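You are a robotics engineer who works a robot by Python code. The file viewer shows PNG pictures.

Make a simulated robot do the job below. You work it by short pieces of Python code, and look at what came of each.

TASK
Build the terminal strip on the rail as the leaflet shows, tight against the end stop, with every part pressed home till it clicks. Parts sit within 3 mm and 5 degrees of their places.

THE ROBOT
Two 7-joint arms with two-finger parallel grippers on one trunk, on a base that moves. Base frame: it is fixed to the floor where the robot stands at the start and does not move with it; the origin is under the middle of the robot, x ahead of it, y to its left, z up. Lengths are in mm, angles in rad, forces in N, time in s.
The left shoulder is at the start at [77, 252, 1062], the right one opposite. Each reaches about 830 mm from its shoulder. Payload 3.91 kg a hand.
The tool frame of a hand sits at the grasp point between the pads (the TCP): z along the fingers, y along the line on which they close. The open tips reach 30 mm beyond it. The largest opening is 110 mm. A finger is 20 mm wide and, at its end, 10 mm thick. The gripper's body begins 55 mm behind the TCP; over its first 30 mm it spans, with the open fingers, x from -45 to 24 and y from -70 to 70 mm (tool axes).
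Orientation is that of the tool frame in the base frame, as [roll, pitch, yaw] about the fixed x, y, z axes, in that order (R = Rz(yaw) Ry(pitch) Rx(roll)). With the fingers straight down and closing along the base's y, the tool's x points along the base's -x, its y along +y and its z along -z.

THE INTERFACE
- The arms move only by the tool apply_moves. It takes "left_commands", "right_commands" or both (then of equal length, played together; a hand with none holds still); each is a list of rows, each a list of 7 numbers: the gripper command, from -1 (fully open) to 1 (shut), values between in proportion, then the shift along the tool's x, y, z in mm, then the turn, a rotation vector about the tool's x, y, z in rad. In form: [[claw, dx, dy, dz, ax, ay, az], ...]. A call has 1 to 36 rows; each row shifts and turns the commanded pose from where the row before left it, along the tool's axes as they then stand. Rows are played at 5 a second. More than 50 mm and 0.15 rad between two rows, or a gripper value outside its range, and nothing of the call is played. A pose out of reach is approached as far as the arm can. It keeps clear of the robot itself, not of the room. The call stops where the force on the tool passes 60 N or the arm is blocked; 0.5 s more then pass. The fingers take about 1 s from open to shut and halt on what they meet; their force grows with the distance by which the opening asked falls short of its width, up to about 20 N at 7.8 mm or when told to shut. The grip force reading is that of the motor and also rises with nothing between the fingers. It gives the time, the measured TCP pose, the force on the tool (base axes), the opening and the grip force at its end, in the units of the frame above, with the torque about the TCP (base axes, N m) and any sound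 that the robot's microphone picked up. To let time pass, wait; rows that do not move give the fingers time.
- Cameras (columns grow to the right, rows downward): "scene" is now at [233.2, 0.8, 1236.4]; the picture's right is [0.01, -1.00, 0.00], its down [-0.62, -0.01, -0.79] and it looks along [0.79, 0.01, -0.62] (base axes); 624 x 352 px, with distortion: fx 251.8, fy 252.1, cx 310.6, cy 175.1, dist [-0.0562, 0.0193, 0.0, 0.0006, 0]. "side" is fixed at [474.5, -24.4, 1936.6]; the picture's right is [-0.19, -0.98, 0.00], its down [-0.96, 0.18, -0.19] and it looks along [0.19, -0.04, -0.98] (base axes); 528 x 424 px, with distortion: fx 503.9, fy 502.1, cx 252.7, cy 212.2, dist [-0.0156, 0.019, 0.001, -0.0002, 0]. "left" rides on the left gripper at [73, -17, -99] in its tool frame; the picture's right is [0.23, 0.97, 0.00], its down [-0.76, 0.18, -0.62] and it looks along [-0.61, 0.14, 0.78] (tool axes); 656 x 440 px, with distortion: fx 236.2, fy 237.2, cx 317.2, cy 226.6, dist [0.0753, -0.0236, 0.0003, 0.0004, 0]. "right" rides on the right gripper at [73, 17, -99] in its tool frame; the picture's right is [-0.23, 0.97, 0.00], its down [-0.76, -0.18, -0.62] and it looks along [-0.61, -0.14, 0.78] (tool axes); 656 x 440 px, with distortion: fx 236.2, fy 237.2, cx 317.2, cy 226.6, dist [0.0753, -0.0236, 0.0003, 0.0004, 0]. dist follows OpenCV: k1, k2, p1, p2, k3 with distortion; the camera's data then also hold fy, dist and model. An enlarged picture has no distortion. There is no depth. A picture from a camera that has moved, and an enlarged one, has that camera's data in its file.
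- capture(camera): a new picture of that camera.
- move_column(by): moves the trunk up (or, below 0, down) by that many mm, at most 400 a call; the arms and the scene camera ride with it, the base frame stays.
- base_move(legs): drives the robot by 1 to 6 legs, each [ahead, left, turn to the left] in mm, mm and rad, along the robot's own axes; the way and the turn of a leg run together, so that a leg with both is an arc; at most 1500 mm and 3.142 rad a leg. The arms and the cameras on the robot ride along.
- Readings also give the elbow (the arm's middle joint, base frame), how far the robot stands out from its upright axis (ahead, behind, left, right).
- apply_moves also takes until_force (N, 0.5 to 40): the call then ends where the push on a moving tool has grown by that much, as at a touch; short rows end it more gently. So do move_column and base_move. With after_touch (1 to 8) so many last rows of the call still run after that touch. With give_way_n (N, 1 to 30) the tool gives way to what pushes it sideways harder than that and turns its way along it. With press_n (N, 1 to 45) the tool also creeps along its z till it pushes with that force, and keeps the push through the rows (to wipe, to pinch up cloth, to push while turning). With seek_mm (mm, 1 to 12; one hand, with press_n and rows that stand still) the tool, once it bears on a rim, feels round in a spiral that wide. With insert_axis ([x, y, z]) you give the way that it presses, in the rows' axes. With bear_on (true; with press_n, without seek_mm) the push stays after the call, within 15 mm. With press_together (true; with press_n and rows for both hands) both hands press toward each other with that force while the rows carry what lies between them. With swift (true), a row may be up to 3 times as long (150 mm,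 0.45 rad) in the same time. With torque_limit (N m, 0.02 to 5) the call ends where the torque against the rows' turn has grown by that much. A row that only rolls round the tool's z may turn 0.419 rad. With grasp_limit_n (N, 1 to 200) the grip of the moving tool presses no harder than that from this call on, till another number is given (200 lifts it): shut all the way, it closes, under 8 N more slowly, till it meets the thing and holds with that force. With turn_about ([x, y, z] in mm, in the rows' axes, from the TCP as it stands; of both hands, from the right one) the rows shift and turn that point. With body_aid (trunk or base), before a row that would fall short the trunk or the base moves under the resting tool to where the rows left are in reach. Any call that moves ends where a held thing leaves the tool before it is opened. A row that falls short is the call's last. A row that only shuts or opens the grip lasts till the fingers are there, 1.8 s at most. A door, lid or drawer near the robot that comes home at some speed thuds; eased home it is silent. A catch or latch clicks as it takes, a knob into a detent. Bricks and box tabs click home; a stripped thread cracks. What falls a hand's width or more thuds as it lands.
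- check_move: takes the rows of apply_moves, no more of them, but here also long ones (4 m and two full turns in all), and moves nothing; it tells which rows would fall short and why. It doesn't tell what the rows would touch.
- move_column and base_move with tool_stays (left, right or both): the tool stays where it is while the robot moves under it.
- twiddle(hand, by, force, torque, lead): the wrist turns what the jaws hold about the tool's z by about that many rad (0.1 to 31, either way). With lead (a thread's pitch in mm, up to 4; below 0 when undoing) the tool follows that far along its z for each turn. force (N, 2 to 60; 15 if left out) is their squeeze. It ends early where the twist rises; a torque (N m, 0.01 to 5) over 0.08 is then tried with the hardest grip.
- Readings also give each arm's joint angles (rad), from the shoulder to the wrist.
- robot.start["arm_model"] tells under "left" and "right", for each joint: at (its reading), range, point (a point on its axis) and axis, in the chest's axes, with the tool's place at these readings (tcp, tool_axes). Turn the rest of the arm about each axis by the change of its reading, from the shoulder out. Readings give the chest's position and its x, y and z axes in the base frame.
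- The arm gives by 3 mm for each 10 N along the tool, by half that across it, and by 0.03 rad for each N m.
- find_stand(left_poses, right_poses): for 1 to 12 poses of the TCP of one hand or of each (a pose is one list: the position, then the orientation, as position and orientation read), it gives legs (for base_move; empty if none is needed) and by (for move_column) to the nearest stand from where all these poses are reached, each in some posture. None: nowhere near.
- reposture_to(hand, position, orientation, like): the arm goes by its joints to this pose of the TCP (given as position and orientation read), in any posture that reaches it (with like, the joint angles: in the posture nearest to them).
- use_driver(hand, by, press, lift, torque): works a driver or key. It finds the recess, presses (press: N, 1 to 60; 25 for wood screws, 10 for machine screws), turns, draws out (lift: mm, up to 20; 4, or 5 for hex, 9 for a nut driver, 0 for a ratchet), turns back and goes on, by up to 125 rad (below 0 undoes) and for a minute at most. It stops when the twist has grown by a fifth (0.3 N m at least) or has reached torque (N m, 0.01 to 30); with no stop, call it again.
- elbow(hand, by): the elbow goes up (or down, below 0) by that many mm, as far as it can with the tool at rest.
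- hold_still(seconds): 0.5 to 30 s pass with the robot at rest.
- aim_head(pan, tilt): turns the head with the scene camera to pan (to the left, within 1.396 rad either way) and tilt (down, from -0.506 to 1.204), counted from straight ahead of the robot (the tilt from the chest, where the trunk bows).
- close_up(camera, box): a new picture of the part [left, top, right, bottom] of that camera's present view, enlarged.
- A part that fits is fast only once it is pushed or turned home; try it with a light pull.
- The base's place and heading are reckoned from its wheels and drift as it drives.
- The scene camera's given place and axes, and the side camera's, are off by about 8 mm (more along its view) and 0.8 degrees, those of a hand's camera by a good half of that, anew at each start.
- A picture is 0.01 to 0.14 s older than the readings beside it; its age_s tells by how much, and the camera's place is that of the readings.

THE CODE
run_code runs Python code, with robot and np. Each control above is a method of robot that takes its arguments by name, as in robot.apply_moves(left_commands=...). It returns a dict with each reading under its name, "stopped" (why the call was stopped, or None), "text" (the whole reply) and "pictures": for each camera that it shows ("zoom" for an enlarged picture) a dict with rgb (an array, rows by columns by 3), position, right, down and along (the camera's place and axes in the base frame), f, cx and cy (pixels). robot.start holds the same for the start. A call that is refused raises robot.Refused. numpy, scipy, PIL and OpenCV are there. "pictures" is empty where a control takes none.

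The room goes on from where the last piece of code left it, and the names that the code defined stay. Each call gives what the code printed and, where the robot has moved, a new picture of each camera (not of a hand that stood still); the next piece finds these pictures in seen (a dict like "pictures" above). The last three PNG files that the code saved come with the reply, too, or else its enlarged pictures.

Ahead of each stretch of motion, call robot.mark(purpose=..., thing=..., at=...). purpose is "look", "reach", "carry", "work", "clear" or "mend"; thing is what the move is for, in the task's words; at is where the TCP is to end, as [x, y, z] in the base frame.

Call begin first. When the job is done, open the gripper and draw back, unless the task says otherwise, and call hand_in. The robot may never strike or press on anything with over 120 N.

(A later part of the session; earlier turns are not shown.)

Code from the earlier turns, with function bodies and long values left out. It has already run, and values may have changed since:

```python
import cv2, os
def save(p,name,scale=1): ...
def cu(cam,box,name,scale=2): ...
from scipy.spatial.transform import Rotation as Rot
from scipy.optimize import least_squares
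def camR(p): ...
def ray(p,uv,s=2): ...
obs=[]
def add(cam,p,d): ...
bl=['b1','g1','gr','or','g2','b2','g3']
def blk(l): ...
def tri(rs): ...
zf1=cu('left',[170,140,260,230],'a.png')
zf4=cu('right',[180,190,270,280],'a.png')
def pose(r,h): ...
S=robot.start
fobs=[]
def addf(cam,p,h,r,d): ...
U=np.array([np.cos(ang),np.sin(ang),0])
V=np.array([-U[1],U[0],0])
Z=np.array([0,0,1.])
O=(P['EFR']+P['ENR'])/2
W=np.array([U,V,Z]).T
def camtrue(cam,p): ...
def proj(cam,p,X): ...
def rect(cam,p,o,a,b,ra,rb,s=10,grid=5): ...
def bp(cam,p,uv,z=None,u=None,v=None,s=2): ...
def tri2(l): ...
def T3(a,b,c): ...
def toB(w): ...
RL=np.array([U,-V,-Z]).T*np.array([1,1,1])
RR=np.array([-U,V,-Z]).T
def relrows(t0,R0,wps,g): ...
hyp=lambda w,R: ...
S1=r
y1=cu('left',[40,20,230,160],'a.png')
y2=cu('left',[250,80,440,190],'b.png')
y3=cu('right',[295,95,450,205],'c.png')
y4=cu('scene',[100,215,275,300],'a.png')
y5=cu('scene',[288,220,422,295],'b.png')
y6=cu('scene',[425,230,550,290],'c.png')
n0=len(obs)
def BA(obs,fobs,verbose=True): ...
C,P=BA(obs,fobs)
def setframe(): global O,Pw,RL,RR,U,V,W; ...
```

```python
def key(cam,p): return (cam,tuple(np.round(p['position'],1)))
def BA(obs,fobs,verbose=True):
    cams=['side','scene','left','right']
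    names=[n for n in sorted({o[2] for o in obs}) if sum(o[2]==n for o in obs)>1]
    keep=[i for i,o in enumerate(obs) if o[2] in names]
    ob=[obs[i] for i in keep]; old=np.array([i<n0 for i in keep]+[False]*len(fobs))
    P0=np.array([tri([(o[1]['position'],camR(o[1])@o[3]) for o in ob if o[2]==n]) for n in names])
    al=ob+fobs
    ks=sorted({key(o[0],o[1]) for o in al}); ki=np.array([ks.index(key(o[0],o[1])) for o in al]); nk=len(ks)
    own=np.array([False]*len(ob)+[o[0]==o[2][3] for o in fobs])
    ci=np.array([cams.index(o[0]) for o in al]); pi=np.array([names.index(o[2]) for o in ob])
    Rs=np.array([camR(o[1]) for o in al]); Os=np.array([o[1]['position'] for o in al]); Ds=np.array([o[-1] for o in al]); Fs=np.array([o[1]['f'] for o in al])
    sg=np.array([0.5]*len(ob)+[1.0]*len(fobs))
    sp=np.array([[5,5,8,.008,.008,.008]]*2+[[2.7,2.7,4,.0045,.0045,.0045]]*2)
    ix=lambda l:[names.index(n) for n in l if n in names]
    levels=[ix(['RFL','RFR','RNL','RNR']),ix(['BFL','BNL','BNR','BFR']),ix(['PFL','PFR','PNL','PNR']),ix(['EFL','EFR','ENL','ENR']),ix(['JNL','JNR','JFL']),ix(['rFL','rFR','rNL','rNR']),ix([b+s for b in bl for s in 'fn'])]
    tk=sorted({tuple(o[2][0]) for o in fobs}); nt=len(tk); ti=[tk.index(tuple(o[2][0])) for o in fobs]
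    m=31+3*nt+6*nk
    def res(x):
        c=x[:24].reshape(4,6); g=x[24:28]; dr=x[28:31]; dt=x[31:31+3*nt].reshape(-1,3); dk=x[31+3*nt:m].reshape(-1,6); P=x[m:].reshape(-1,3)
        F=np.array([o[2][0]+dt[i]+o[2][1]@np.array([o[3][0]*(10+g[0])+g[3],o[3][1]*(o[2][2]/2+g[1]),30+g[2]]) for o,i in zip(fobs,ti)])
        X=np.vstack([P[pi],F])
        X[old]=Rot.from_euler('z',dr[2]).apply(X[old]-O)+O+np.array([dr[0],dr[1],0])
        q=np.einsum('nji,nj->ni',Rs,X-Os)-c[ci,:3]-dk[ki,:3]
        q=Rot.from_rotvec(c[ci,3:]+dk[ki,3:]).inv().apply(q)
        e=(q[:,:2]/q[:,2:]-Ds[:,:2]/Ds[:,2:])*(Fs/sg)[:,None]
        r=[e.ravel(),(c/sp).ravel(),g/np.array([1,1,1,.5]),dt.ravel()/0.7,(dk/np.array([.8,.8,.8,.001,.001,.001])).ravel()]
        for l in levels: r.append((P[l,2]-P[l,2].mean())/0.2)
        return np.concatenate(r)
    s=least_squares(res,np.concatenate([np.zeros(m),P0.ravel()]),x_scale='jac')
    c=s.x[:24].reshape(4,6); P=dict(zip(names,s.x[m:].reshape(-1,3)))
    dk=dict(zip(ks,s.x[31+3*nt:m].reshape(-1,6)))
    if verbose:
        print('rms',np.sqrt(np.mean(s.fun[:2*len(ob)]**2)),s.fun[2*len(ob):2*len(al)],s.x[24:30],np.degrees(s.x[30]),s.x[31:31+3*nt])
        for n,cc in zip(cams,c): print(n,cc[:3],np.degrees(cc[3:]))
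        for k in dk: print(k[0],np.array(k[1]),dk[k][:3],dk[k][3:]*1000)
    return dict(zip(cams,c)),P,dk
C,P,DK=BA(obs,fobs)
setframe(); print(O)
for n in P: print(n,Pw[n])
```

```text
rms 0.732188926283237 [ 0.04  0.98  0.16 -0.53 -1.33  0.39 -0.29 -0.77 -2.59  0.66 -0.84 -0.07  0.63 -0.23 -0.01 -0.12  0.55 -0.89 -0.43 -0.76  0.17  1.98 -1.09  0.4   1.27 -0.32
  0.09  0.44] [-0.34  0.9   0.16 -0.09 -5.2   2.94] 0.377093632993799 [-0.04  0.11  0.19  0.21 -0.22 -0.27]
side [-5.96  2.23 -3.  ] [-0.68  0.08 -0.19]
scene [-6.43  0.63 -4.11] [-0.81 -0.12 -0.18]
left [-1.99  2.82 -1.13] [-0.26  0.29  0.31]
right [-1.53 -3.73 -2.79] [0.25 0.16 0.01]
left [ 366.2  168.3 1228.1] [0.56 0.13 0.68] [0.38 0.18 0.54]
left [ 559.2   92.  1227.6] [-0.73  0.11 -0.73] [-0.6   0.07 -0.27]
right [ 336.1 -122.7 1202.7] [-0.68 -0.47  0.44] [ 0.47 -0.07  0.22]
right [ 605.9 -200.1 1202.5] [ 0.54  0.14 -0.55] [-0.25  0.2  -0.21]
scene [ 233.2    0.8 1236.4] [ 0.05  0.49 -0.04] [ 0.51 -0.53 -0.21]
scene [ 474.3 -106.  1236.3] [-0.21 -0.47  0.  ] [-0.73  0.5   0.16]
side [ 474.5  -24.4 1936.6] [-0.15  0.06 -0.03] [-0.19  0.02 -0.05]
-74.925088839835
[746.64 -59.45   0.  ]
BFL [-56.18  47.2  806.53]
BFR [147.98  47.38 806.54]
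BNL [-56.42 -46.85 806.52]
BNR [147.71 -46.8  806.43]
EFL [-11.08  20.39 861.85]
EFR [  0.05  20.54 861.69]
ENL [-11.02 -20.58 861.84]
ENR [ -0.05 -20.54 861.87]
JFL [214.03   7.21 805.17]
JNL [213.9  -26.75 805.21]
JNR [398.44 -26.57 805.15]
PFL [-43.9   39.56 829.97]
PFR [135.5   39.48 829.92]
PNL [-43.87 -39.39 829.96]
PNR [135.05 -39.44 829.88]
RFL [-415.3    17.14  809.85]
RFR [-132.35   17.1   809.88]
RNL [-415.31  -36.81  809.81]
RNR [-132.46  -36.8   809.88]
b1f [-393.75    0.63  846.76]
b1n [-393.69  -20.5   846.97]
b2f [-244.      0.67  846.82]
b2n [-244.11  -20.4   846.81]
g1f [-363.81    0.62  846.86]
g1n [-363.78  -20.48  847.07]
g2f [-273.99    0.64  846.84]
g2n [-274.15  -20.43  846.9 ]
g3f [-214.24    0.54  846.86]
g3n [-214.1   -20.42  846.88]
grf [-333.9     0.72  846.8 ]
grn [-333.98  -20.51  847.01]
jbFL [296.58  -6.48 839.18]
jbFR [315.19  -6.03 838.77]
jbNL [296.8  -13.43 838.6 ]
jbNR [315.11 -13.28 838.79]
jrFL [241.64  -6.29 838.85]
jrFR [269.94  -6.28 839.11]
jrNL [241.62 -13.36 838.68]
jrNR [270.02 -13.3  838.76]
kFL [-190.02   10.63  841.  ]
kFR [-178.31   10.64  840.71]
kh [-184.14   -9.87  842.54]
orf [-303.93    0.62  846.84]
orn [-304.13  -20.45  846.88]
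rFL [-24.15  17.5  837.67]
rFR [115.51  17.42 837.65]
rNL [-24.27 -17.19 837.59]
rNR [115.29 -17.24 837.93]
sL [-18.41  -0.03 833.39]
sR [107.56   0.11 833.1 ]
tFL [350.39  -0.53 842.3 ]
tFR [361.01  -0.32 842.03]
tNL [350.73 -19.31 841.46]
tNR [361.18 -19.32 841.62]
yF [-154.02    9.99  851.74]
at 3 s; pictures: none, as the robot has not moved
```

```python
from scipy.spatial.transform import Slerp
last=S1
def toW(p): return W.T@(np.asarray(p,float)-O)
def gcmd(op): return float(np.clip(1-2*op/110,-1,1))
def rounded(pts,rad):
    pts=[np.array(p,float) for p in pts]; out=[pts[0]]
    for i in range(1,len(pts)-1):
        a,b,c=pts[i-1:i+2]; la=np.linalg.norm(a-b); lc=np.linalg.norm(c-b)
        r_=rad[i-1] if hasattr(rad,'__len__') else rad
        ra=min(r_,la*(1 if i==1 else .5)); rc=min(r_,lc*(1 if i==len(pts)-2 else .5))
        p0=b+(a-b)/la*ra; p2=b+(c-b)/lc*rc
        for s in np.linspace(0,1,15): out.append((1-s)**2*p0+2*s*(1-s)*b+s*s*p2)
    out.append(pts[-1]); return np.array(out)
def prof(n,e=0.3):
    tt=(np.arange(n)+.5)/n; v=np.minimum(1,np.minimum(tt,1-tt)/e); v=np.sin(v*np.pi/2); return np.cumsum(v)/v.sum()
def plan(t0,R0,ptsW,R1,g0,g1,n=None,vmax=40,rad=25):
    poly=rounded([t0]+[toB(p) for p in ptsW],rad)
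    L=np.concatenate([[0],np.cumsum(np.linalg.norm(np.diff(poly,axis=0),axis=1))])
    a=Rot.from_matrix(R0.T@R1).as_rotvec()
    if n is None:
        n=2
        while np.diff(prof(n),prepend=0).max()*max(L[-1]/vmax,np.linalg.norm(a)/0.14)>1: n+=1
    rows=[];t=t0;R=R0
    for s in prof(n):
        p=np.array([np.interp(s*L[-1],L,poly[:,k]) for k in range(3)]); Rn=R0@Rot.from_rotvec(a*s).as_matrix()
        rows.append([float(g0+(g1-g0)*min(1,s*1.3)),*map(float,R.T@(p-t)),*map(float,Rot.from_matrix(R.T@Rn).as_rotvec())]); t=p;R=Rn
    return rows
def rep(r,h):
    global last
    last=r
    t,R=pose(r,h); Rn=RL if h=='left' else RR
    print(h,'t',r['clock'],'pos',toW(t),'rot(mrad,uvz)',W.T@Rot.from_matrix(R@Rn.T).as_rotvec()*1000,'F',W.T@np.array(r[h+'_ft_force']),'M',W.T@np.array(r[h+'_moment']),'open',r[h+'_opening'],'grip',r[h+'_grip_force'],'stopped',r['stopped'])
    known=('clock','left_','right_','trunk','robot x','stands','chest','head')
    for l in r['text'].split('\n'):
        if not l.startswith(known): print('  >>',l)
tl,Rl=pose(S1,'left'); tr,Rr=pose(S1,'right'); print(toW(tl),toW(tr))
goalL=(-214.17+6.3,-9.9,892); goalR=(345,-40,990)
rl=plan(tl,Rl,[(goalL[0],goalL[1],960),goalL],RL,-1,gcmd(62),rad=60)
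rr=plan(tr,Rr,[goalR],RR,-1,gcmd(24),n=len(rl))
print(len(rl),robot.check_move(left_commands=rl,right_commands=rr)['text'])
robot.mark(purpose='reach',thing='grey terminal block',at=list(map(float,toB(goalL))))
r=robot.apply_moves(left_commands=rl,right_commands=rr); rep(r,'left'); rep(r,'right'); print(r['text']); S2=r
```

```text
[-212.67  -67.65 1129.9 ] [ 116.22  -99.69 1104.9 ]
15 every row is in reach
left t 6.2 pos [-208.21   -9.2   892.9 ] rot(mrad,uvz) [-4.59  2.    1.69] F [-0.04  0.63  0.1 ] M [ 0.01 -0.01  0.01] open 62.3 grip 0.2 stopped None
  >> left joints allow a turn about the tool's z of: [2.443, -3.491]
  >> right joints allow a turn about the tool's z of: [3.84, -2.094]
right t 6.2 pos [346.05 -38.46 990.3 ] rot(mrad,uvz) [-1.59 -4.    2.09] F [ 0.08 -0.85  0.4 ] M [-0.02  0.05  0.02] open 23.5 grip 0.0 stopped None
  >> left joints allow a turn about the tool's z of: [2.443, -3.491]
  >> right joints allow a turn about the tool's z of: [3.84, -2.094]
clock: 6.2
left_position: [683.6, 139.2, 892.9]
left_orientation: [3.137, 0.002, -1.306]
left_ft_force: [0.6, 0.2, 0.1]
left_moment: [-0.01, -0.01, 0.01]
left_opening: 62.3
left_grip_force: 0.2
left_joint angles: [2.334, 0.712, -1.778, 1.868, -1.44, 1.459, -0.438]
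left_elbow: [463.8, 352.7, 1114.4]
right_position: [799.5, -403.6, 990.3]
right_orientation: [-3.14, 0.004, 1.836]
right_ft_force: [-0.8, -0.3, 0.4]
right_moment: [0.04, 0.03, 0.02]
right_opening: 23.5
right_grip_force: 0.0
right_joint angles: [2.407, 1.173, -1.567, 1.88, -1.388, 1.789, -0.846]
right_elbow: [609.7, -638.2, 1109.7]
left joints allow a turn about the tool's z of: [2.443, -3.491]
right joints allow a turn about the tool's z of: [3.84, -2.094]
trunk travel left (down, up): [-325.0, 189.0]
robot x, y, heading: [248.9, -166.2, 0.262]
stands out: [555.0, 311.0, 517.0, 615.0]
chest position: [305.2, -153.2, 1077.6]
chest axes: [[0.8187, 0.2209, -0.5301], [-0.2605, 0.9655, 0.0], [0.5118, 0.138, 0.8479]]
head pan, tilt: [0.009, 0.667]
at 6 s; pictures: scene, right, left, side
```

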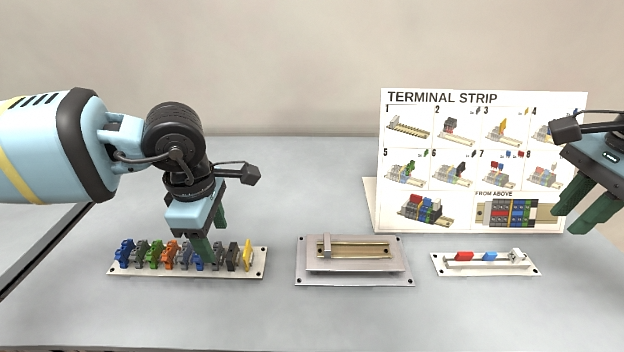

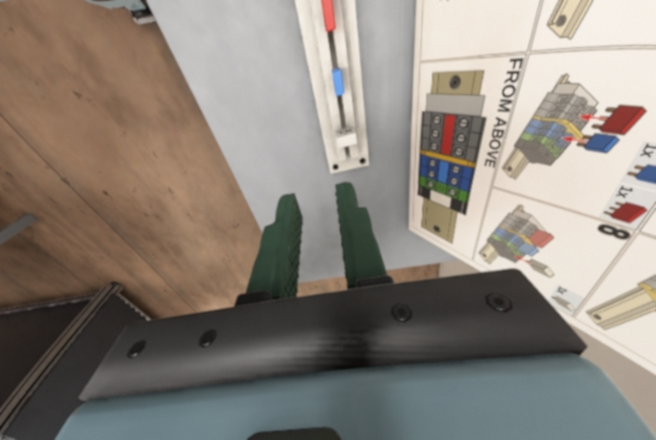

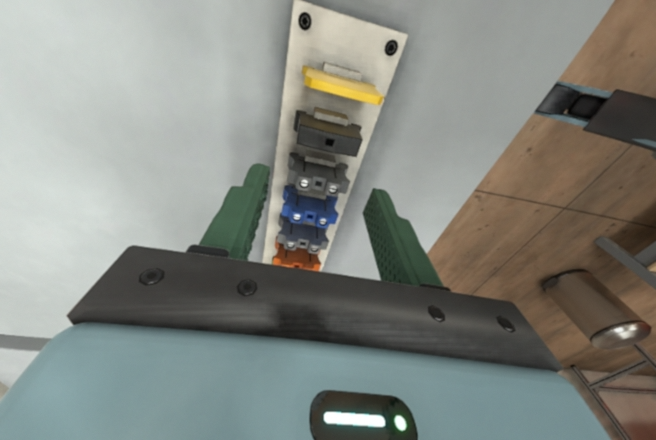

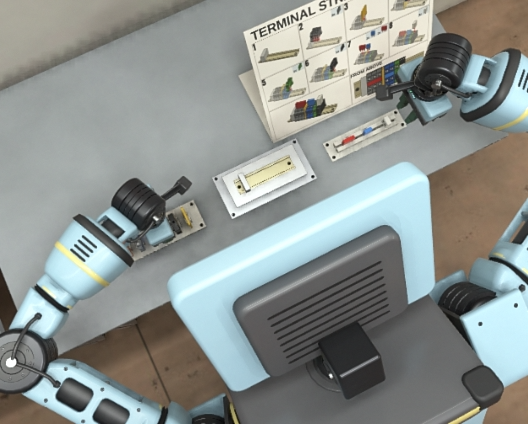

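```python
x1=cu('left',[235,140,400,255],'a.png')
x2=cu('left',[255,0,435,125],'b.png')
x3=cu('scene',[170,222,274,281],'c.png')
```

```text
at 6 s; pictures: a.png, b.png, c.png
```

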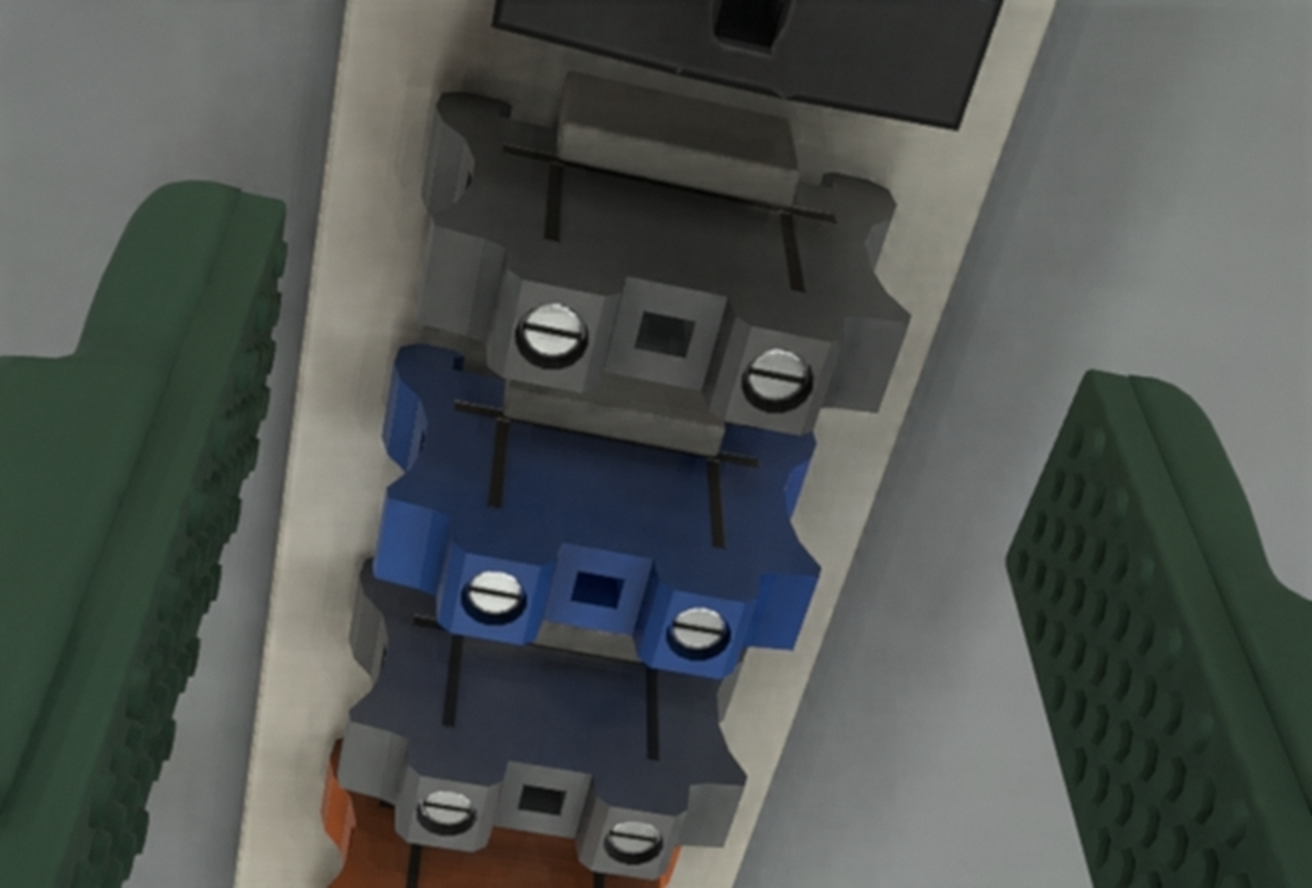

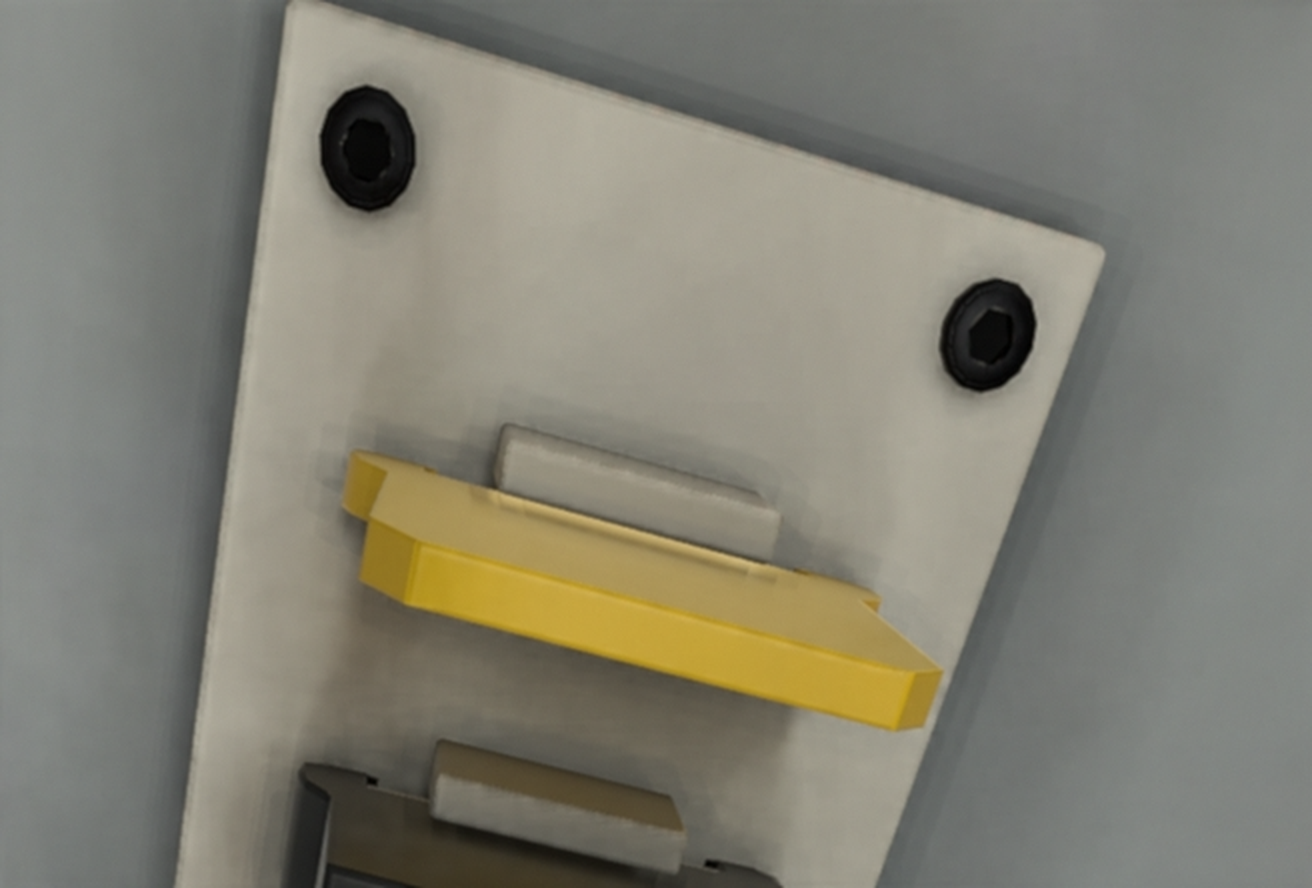

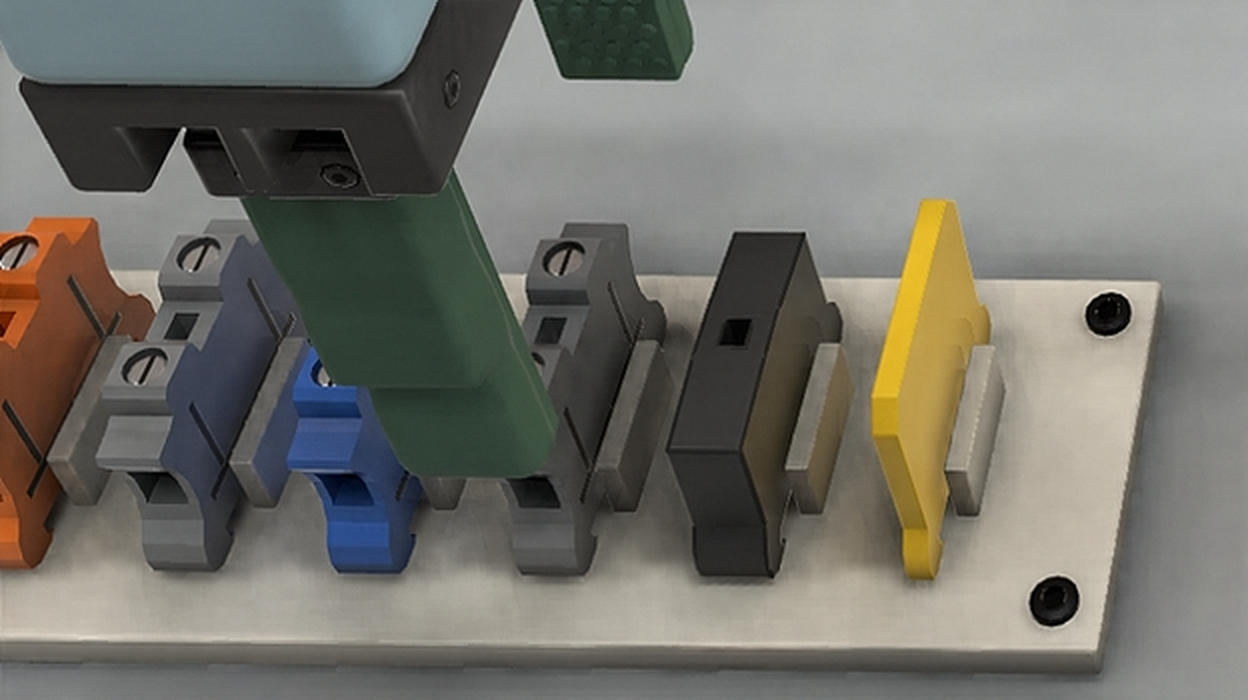

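```python
x4=cu('scene',[470,88,590,170],'a.png')
x5=cu('right',[255,110,405,215],'b.png')
x6=cu('right',[255,0,405,105],'c.png')
```

```text
at 6 s; pictures: a.png, b.png, c.png
```

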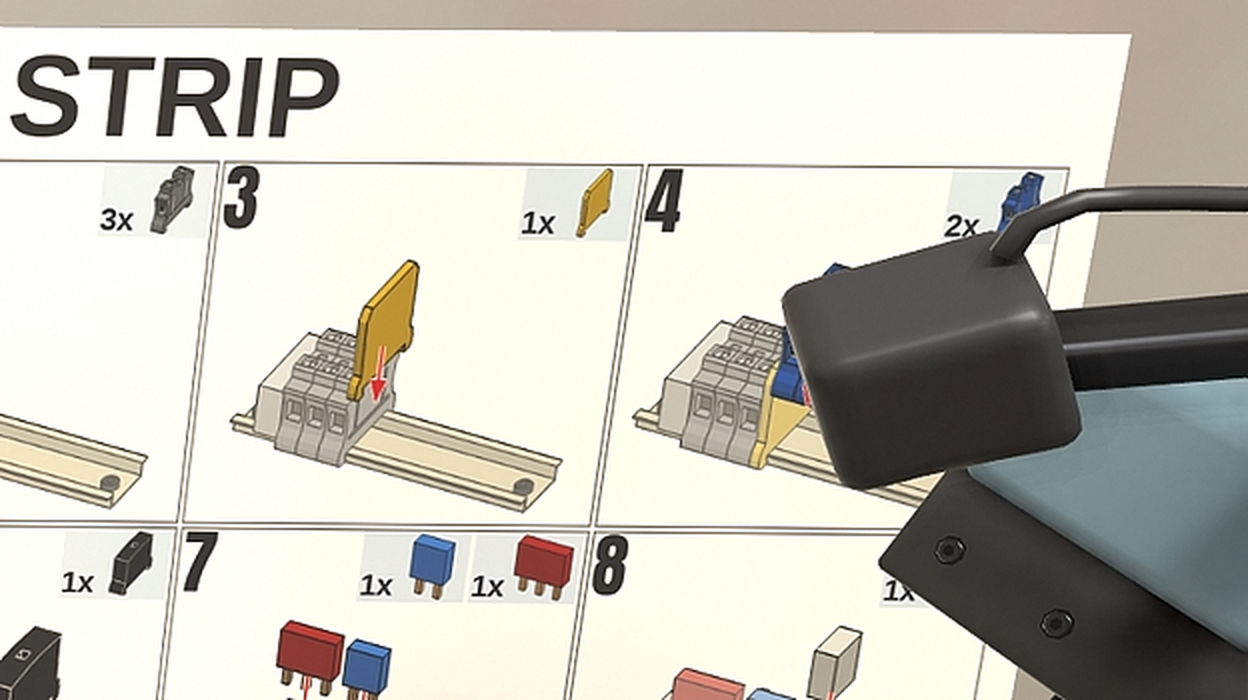

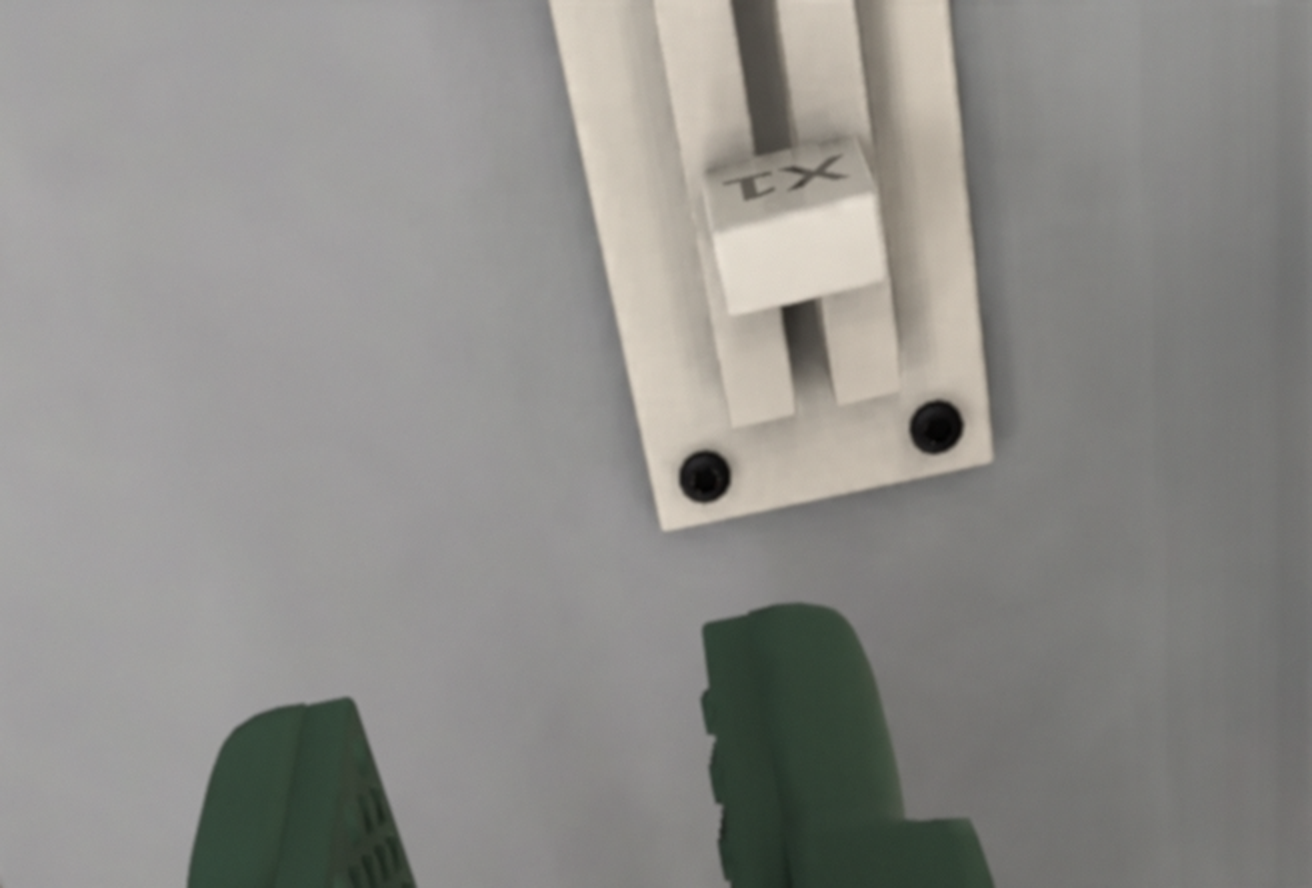

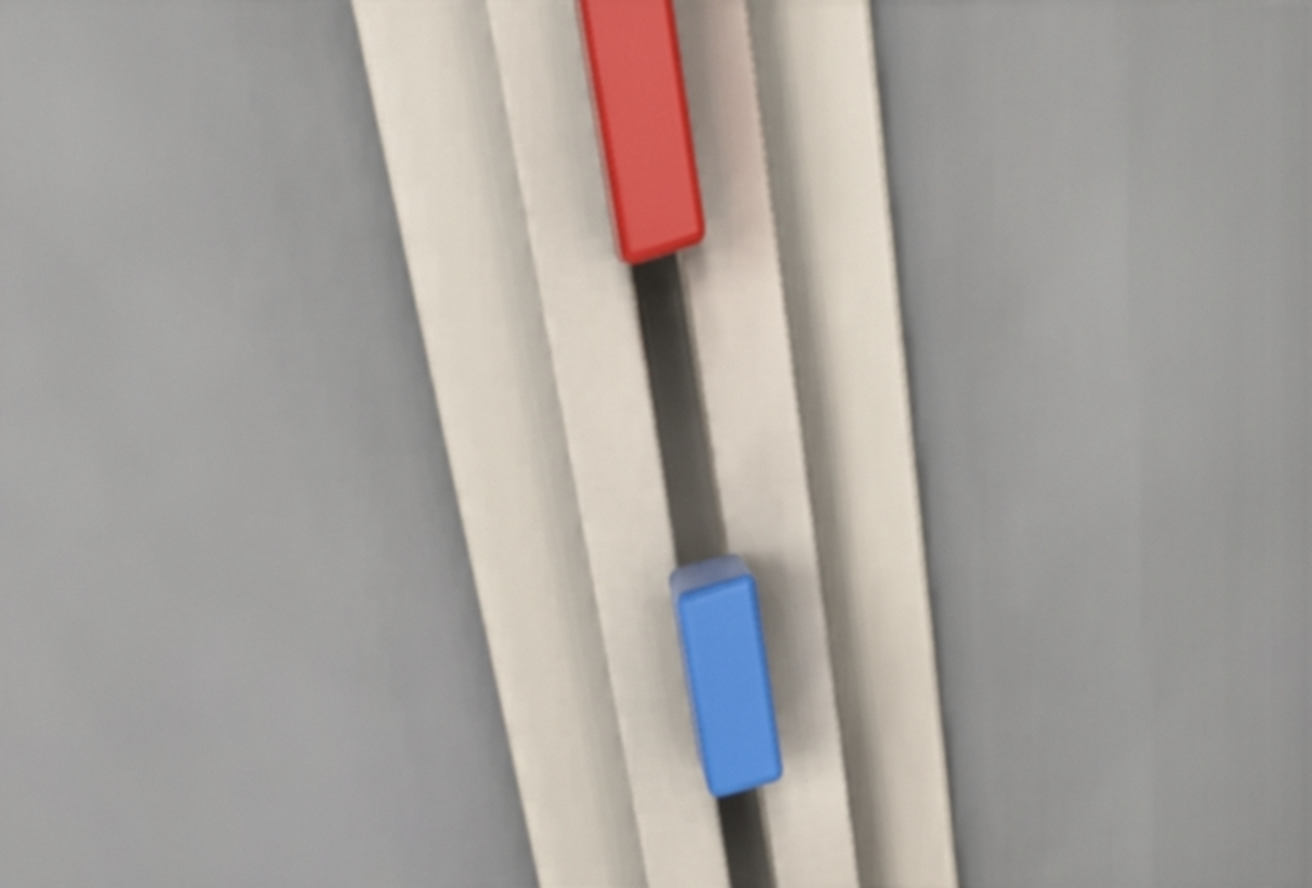

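```python
add('left',x1,dict(g3f=(552,335),g3n=(777,380),b2f=(494,597),b2n=(699,633),g2f=(446,813),g2n=(633,844),kFL=(493,25),kNL=(959,129)))
add('left',x2,dict(RFR=(367,151),RNR=(990,337)))
add('scene',x3,dict(RFR=(1108,313),RNR=(1054,600),g3f=(564,259),g2f=(199,255),g2n=(145,367),kh=(736,332),kFL=(735,232),kFR=(805,233),kNL=(669,449)))
add('right',x5,dict(JNR=(705,476),JFR=(937,427),tNL=(713,232),tFL=(876,191),tNR=(729,316),tFR=(887,279)))
add('right',x6,dict(jrNR=(624,265),jrFR=(706,241),jbNL=(677,597),jbFL=(753,573),jbNR=(711,799),jbFR=(784,778)))
addf('left',x1,'left',S2,{(1,-1):(286,203),(1,1):(1088,369),(-1,1):(1005,563)})
addf('scene',x3,'left',S2,{(-1,-1):(562,79),(1,-1):(680,80)})
addf('right',x5,'right',S2,{(1,-1):(353,697),(1,1):(702,624)})
C,P,DK=BA(obs,fobs)
setframe(); print(O)
for n in P: print(n,Pw[n],end='; ')
print()
def camtrue(cam,p):
    R=camR(p); c=C[cam]+DK.get(key(cam,p),np.zeros(6))
    return p['position']+R@c[:3], R@Rot.from_rotvec(c[3:]).as_matrix()
for h,ps in (('left',[(S,zf1),(S1,y1),(S2,x1)]),('right',[(S,zf4),(S1,y3),(S2,x5)])):
    for rr,p in ps:
        t,R=pose(rr,h); o,Rc=camtrue(h,p)
        print(h,R.T@(p['position']-t),R.T@(o-t),Rot.from_matrix(R.T@Rc).as_rotvec()*1000)
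```

```text
rms 0.7725929035811169 [ 0.19  0.84  0.19 -0.45 -1.51  0.39 -0.58 -0.68 -2.83  0.6  -0.94 -0.21  0.42 -0.34 -0.27 -0.3   0.31 -0.79 -0.26 -0.71  0.22  2.24 -1.33  0.49  1.16 -0.22
 -0.    0.46 -0.19 -0.24 -0.21  0.2   0.11 -0.67 -0.06  0.12 -0.83  0.28 -0.02 -0.23  0.14  0.28] [-0.34  0.87 -0.05  0.2  -4.88  3.16] 0.32673716436974753 [-0.07  0.28 -0.49 -0.25 -0.31 -0.58 -0.49  0.05  1.21 -0.43  0.15 -0.11]
side [-4.62  1.39 -1.89] [-0.77 -0.01 -0.2 ]
scene [-6.46  1.29 -4.18] [-0.82 -0.2  -0.19]
left [-2.4   1.53 -1.7 ] [-0.24  0.35  0.31]
right [-1.27 -4.54 -2.16] [0.26 0.22 0.01]
left [ 366.2  168.3 1228.1] [0.87 0.77 0.91] [0.06 0.18 0.67]
left [ 559.2   92.  1227.6] [-0.18  0.4  -0.53] [-0.75  0.41 -0.52]
left [718.2  72.7 992. ] [-0.91 -1.03 -0.45] [ 0.48 -0.29  0.11]
right [ 336.1 -122.7 1202.7] [-1.   -0.18  0.09] [ 0.81 -0.15  0.09]
right [ 605.9 -200.1 1202.5] [ 0.41 -0.1  -0.99] [-0.04  0.29 -0.52]
right [ 796.3 -327.3 1088.5] [ 0.48 -0.12  0.81] [-0.55  0.04  0.44]
scene [ 233.2    0.8 1236.4] [ 0.24  0.31 -0.02] [ 0.5  -0.19  0.04]
scene [ 473.  -106.1 1240.7] [-0.34  0.06  0.1 ] [ 0.09 -0.16 -0.2 ]
scene [ 474.3 -106.  1236.3] [-0.07 -0.33 -0.12] [-0.82  0.3   0.1 ]
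side [ 474.5  -24.4 1936.6] [-0.12  0.04 -0.02] [-0.21 -0.   -0.05]
-74.8667940952877
[745.46 -59.19   0.  ]
BFL [-56.2   47.12 806.42]; BFR [147.68  47.25 806.42]; BNL [-56.38 -46.8  806.39]; BNR [147.45 -46.78 806.31]; EFL [-11.07  20.37 861.65]; EFR [  0.04  20.52 861.48]; ENL [-11.   -20.55 861.64]; ENR [ -0.04 -20.52 861.67]; JFL [213.58   7.12 805.1 ]; JFR [397.57   7.34 804.65]; JNL [213.46 -26.79 805.14]; JNR [397.35 -26.76 805.19]; PFL [-43.9   39.5  829.82]; PFR [135.24  39.38 829.76]; PNL [-43.83 -39.35 829.8 ]; PNR [134.83 -39.42 829.73]; RFL [-415.16   17.18  809.66]; RFR [-132.35   17.15  809.62]; RNL [-415.15  -36.75  809.65]; RNR [-132.31  -36.77  809.71]; b1f [-393.53    0.65  846.64]; b1n [-393.47  -20.47  846.85]; b2f [-243.79    0.6   846.74]; b2n [-243.87  -20.4   846.66]; g1f [-363.59    0.64  846.74]; g1n [-363.55  -20.45  846.95]; g2f [-273.81    0.6   846.77]; g2n [-273.94  -20.38  846.79]; g3f [-214.02    0.58  846.69]; g3n [-213.93  -20.33  846.7 ]; grf [-333.68    0.73  846.68]; grn [-333.75  -20.48  846.89]; jbFL [295.98  -6.35 839.  ]; jbFR [314.52  -6.01 838.63]; jbNL [296.17 -13.6  838.5 ]; jbNR [314.56 -13.42 838.6 ]; jrFL [241.22  -6.33 838.67]; jrFR [269.62  -6.12 838.79]; jrNL [241.2  -13.38 838.51]; jrNR [269.56 -13.46 838.59]; kFL [-189.83   10.51  840.92]; kFR [-178.18   10.57  840.68]; kNL [-189.56  -30.19  841.31]; kh [-184.     -9.91  842.52]; orf [-303.72    0.63  846.72]; orn [-303.91  -20.42  846.76]; rFL [-24.15  17.47 837.5 ]; rFR [115.31  17.37 837.48]; rNL [-24.26 -17.17 837.42]; rNR [115.1  -17.25 837.76]; sL [-18.41  -0.05 833.23]; sR [107.38   0.08 832.93]; tFL [349.86  -0.3  841.86]; tFR [360.43  -0.23 841.69]; tNL [350.18 -19.44 841.32]; tNR [360.58 -19.38 841.43]; yF [-153.88    9.97  851.61]; 
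left [ 75.63 -18.72 -97.39] [ 74.01 -19.91 -99.45] [-576.19 -446.42 1290.82]
left [ 73.84 -17.77 -97.76] [  73.12  -20.26 -100.71] [-576.19 -444.43 1289.3 ]
left [ 73.04 -15.53 -99.32] [  73.2   -18.97 -101.31] [-573.29 -444.99 1291.16]
right [ 72.91  18.5  -97.31] [ 78.27  17.42 -95.99] [-477.62 -595.84 1723.91]
right [ 72.89  16.94 -97.53] [ 78.52  17.37 -97.11] [-478.75 -596.17 1722.27]
right [ 74.08  16.75 -98.52] [ 78.63  17.01 -96.69] [-475.66 -596.35 1723.99]
at 6 s; pictures: none, as the robot has not moved
```

```python
HE={}
def handeye(h,ps):
    pr=[];rv=[]
    for rr,p in ps:
        t,R=pose(rr,h); o,Rc=camtrue(h,p); pr.append(R.T@(o-t)); rv.append(Rot.from_matrix(R.T@Rc).as_rotvec())
    pm=np.mean(pr,0); rm=np.mean(rv,0)
    fo=[o for o in fobs if o[0]==h]
    def res(x):
        Rc=Rot.from_rotvec(x[3:6]).as_matrix(); g=x[6:]
        e=[]
        for o in fo:
            q=Rc.T@(np.array([o[3][0]*(9.66+g[0]),o[3][1]*(o[2][2]/2+0.87+g[1]),30.])-x[:3])
            e+=list((q[:2]/q[2]-o[-1][:2]/o[-1][2])*o[1]['f']/1.0)
        return np.concatenate([e,(x[:3]-pm)/0.7,(x[3:6]-rm)/0.001,g/0.3])
    s=least_squares(res,np.concatenate([pm,rm,[0,0]]),x_scale='jac'); print(h,pm,s.x[:3],(s.x[3:6]-rm)*1000,s.x[6:],s.fun[:2*len(fo)])
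    HE[h]=(s.x[:3],Rot.from_rotvec(s.x[3:6]).as_matrix())
handeye('left',[(S,zf1),(S1,y1),(S2,x1)]); handeye('right',[(S,zf4),(S1,y3),(S2,x5)])
def pnp(h,r,items,srot=0.0012):
    # items: (picture, work point, uv) ; returns TCP pose in work frame
    t,R=pose(r,h); t=toW(t); R=W.T@R; pc,Rc=HE[h]
    rays=[ray(p,uv) for p,X,uv in items]
    def res(x):
        Rn=Rot.from_rotvec(x[3:]).as_matrix()@R; o=t+x[:3]+Rn@pc; Rw=Rn@Rc; e=[]
        for (p,X,uv),d in zip(items,rays):
            q=Rw.T@(np.asarray(X,float)-o); e+=list((q[:2]/q[2]-d[:2]/d[2])*q[2]/0.15)
        return np.concatenate([e,x[:3]/1.0,x[3:]/srot])
    s=least_squares(res,np.zeros(6),x_scale='jac')
    Rn=Rot.from_rotvec(s.x[3:]).as_matrix()@R
    print('TCP',t+s.x[:3],'vs reading',s.x[:3],'rot',Rot.from_matrix(Rn@(W.T@(RL if h=='left' else RR)).T).as_rotvec()*1000,'res mm',s.fun[:2*len(items)]*0.15)
    return t+s.x[:3],Rn
it=[(x1,Pw[k],uv) for k,uv in dict(g3f=(552,335),g3n=(777,380),b2f=(494,597),b2n=(699,633),g2f=(446,813),g2n=(633,844)).items()]+[(x2,Pw['RFR'],(367,151)),(x2,Pw['RNR'],(990,337))]
cur=pnp('left',S2,it)
def rectT(h,p,T,o,a,b,ra,rb,s=12,grid=5):
    t,R=T; pc,Rc=HE[h]; oc=t+R@pc; Rw=R@Rc
    aa=np.arange(ra[0],ra[1],1/s); bb=np.arange(rb[1],rb[0],-1/s)
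    X=np.asarray(o,float)+aa[None,:,None]*np.asarray(a,float)+bb[:,None,None]*np.asarray(b,float)
    q=(X-oc)@Rw; uv=np.stack([q[...,0]/q[...,2]*p['f']+p['cx'],q[...,1]/q[...,2]*p['f']+p['cy']],-1).astype(np.float32)
    im=cv2.remap(p['rgb'],uv[...,0],uv[...,1],cv2.INTER_CUBIC)
    im=(255*(im/255.)**0.6).astype(np.uint8); ov=im.copy()
    for g in np.arange(np.ceil(ra[0]/grid)*grid,ra[1],grid):
        x=int(round((g-ra[0])*s)); cv2.line(ov,(x,0),(x,im.shape[0]),(255,0,255),1)
        for i_ in (im,ov): cv2.putText(i_,str(int(g)),(x+2,12),0,0.4,(255,0,0),1)
    for g in np.arange(np.ceil(rb[0]/grid)*grid,rb[1],grid):
        y=int(round((rb[1]-g)*s)); cv2.line(ov,(0,y),(im.shape[1],y),(255,0,255),1)
        for i_ in (im,ov): cv2.putText(i_,str(int(g)),(2,y-2),0,0.4,(255,0,0),1)
    return cv2.addWeighted(im,0.7,ov,0.3,0)
save(rectT('left',x1,cur,(-213.97+5,-9.88,0),(0,1,0),(0,0,1),(-30,30),(803,852),14),'a.png')
```

```text
left [  73.45  -19.71 -100.49] [  73.38  -19.66 -100.01] [-0.02  0.    0.23] [0.07 0.05] [ 0.15  0.2   0.02  0.09 -0.47  0.48 -0.06  0.32 -0.11 -0.73  0.31 -0.18  0.26 -0.53]
right [ 78.47  17.27 -96.59] [ 77.99  17.17 -96.39] [-0.27  0.04  0.82] [-0.11 -0.01] [ 0.07  0.51 -0.03 -1.36 -0.26 -0.01  0.28  1.28 -0.31 -0.43  0.25 -0.11]
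TCP [-207.63   -8.4   894.05] vs reading [ 0.03 -0.47  1.15] rot [-4.62  1.6   0.43] res mm [-0.01  0.09  0.03  0.03 -0.02  0.01 -0.03  0.05 -0.   -0.03  0.01 -0.08  0.02 -0.06  0.    0.  ]
at 6 s; pictures: a.png
```

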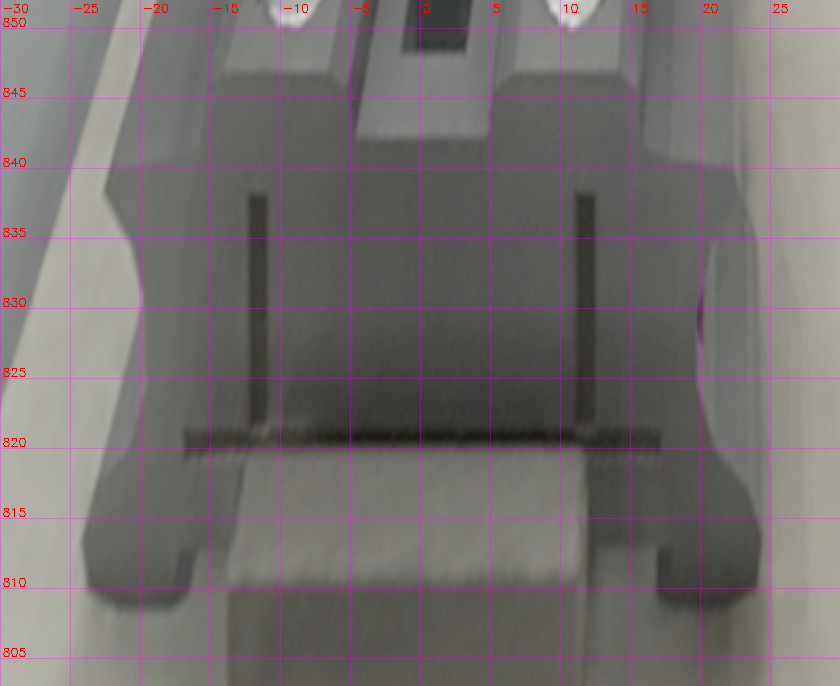

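```python
def mv(h,cur,pts,g0,g1=None,n=None,vmax=40,rad=25,R1=None):
    if g1 is None: g1=g0
    if R1 is None: R1=RL if h=='left' else RR
    return plan(toB(cur[0]),W@cur[1],pts,R1,g0,g1,n=n,vmax=vmax,rad=rad)
def go(h,rows,**kw):
    r=robot.apply_moves(**{h+'_commands':rows},**kw); rep(r,h); return r
def mark(purpose,thing,w): robot.mark(purpose=purpose,thing=thing,at=list(map(float,toB(w))))
goal=(-213.97+6.3,-9.88,852)
mark('reach','grey terminal block',goal)
rows=mv('left',cur,[goal],gcmd(62),n=5)+[[1,0,0,0,0,0,0]]
r=go('left',rows); S3=r
x7=cu('left',[235,125,400,240],'a.png')
x8=cu('scene',[170,222,274,281],'b.png')
```

```text
left t 8.0 pos [-207.1  -11.6  849.7] rot(mrad,uvz) [ 4.59 -1.   -1.33] F [-0.32 -1.57  0.2 ] M [ 0.   -0.02  0.01] open 40.3 grip 20.0 stopped None
  >> left joints allow a turn about the tool's z of: [2.443, -3.316]
at 8 s; pictures: scene, left, side, a.png, b.png
```

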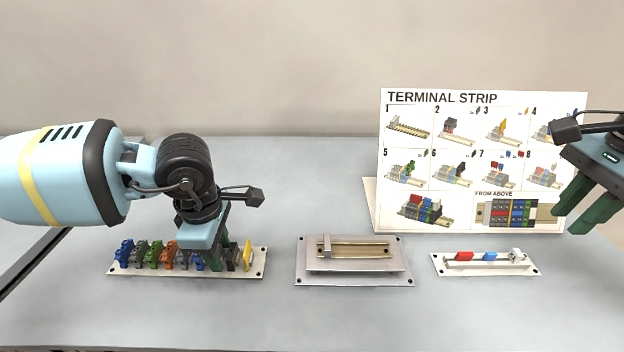

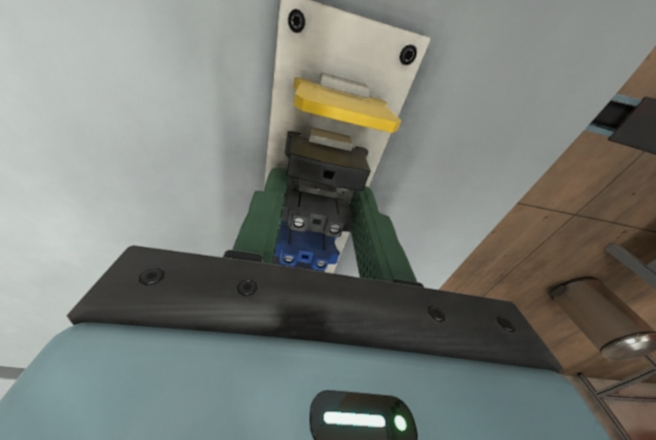

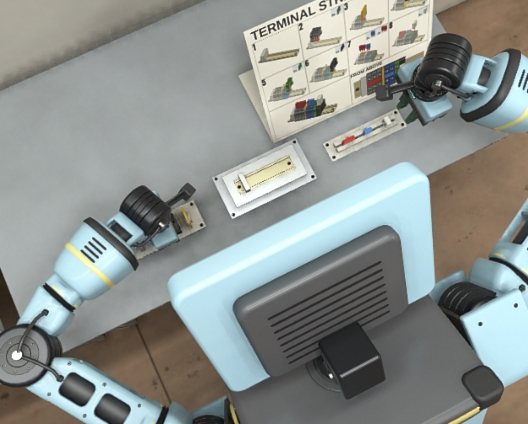

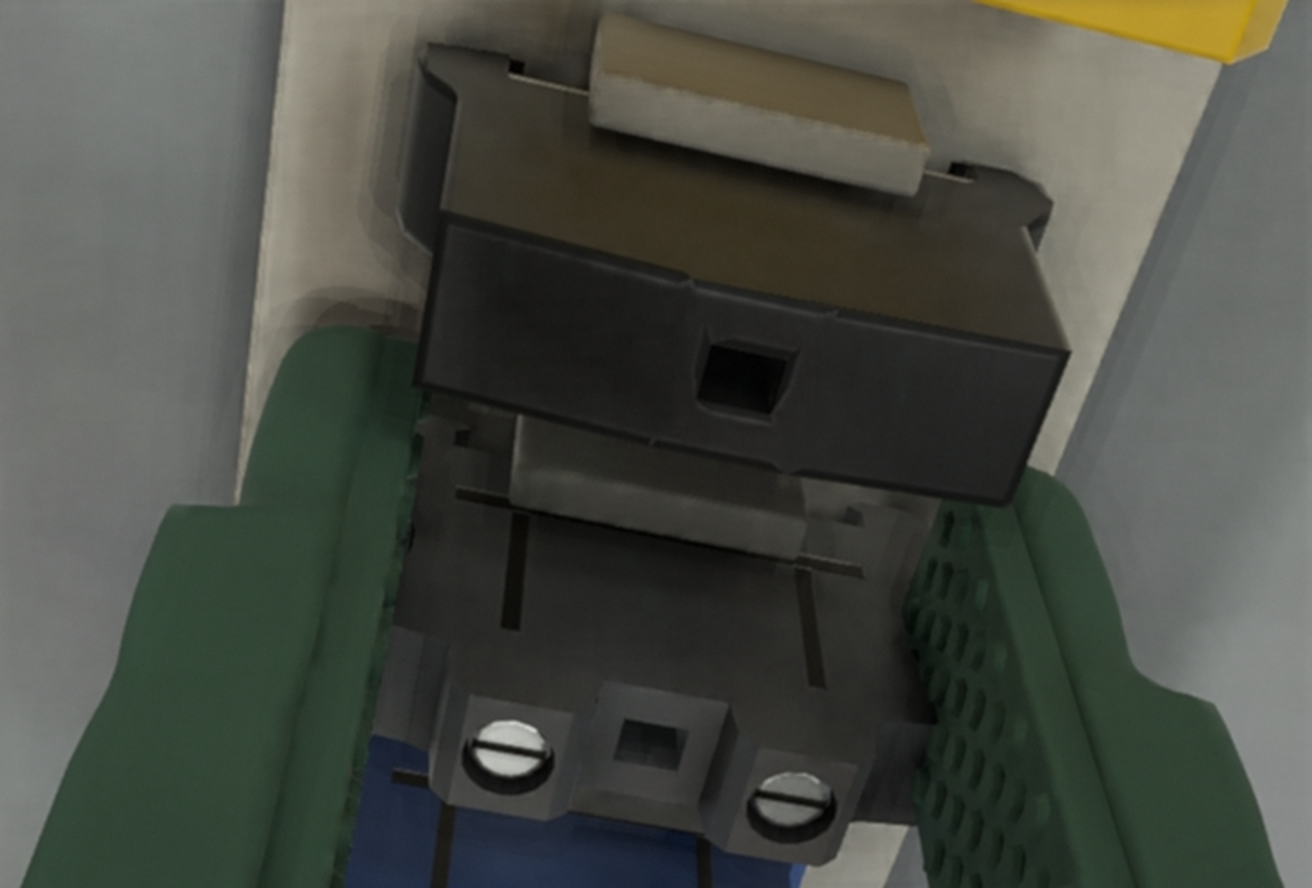

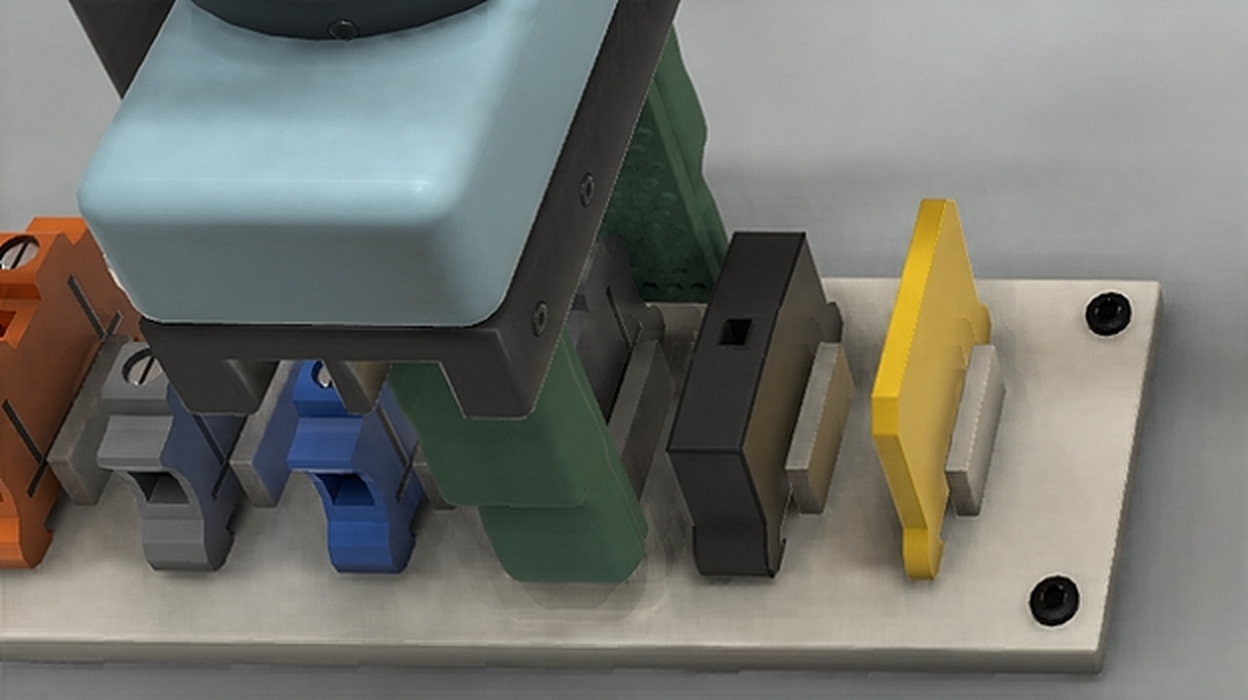

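```python
x9=cu('left',[265,0,445,125],'a.png')
def inT(h,p,uv,x=None,z=None,y=None):
    pc,Rc=HE[h]; d=Rc@ray(p,uv)
    t=(z-pc[2])/d[2] if z is not None else ((x-pc[0])/d[0] if x is not None else (y-pc[1])/d[1])
    return pc+t*d
def triT(h,p,a,b,L):
    # two points a,b at equal tool z, L apart
    A=inT(h,p,a,z=0);B=inT(h,p,b,z=0); pc=HE[h][0]; k=L/np.linalg.norm(A-B)
    return pc+(A-pc)*k,pc+(B-pc)*k
print(triT('left',x7,(508,755),(791,806),21.0))
```

```text
(array([ -7.65, -10.59,   4.38]), array([-7.75, 10.41,  4.38]))
at 8 s; pictures: a.png
```

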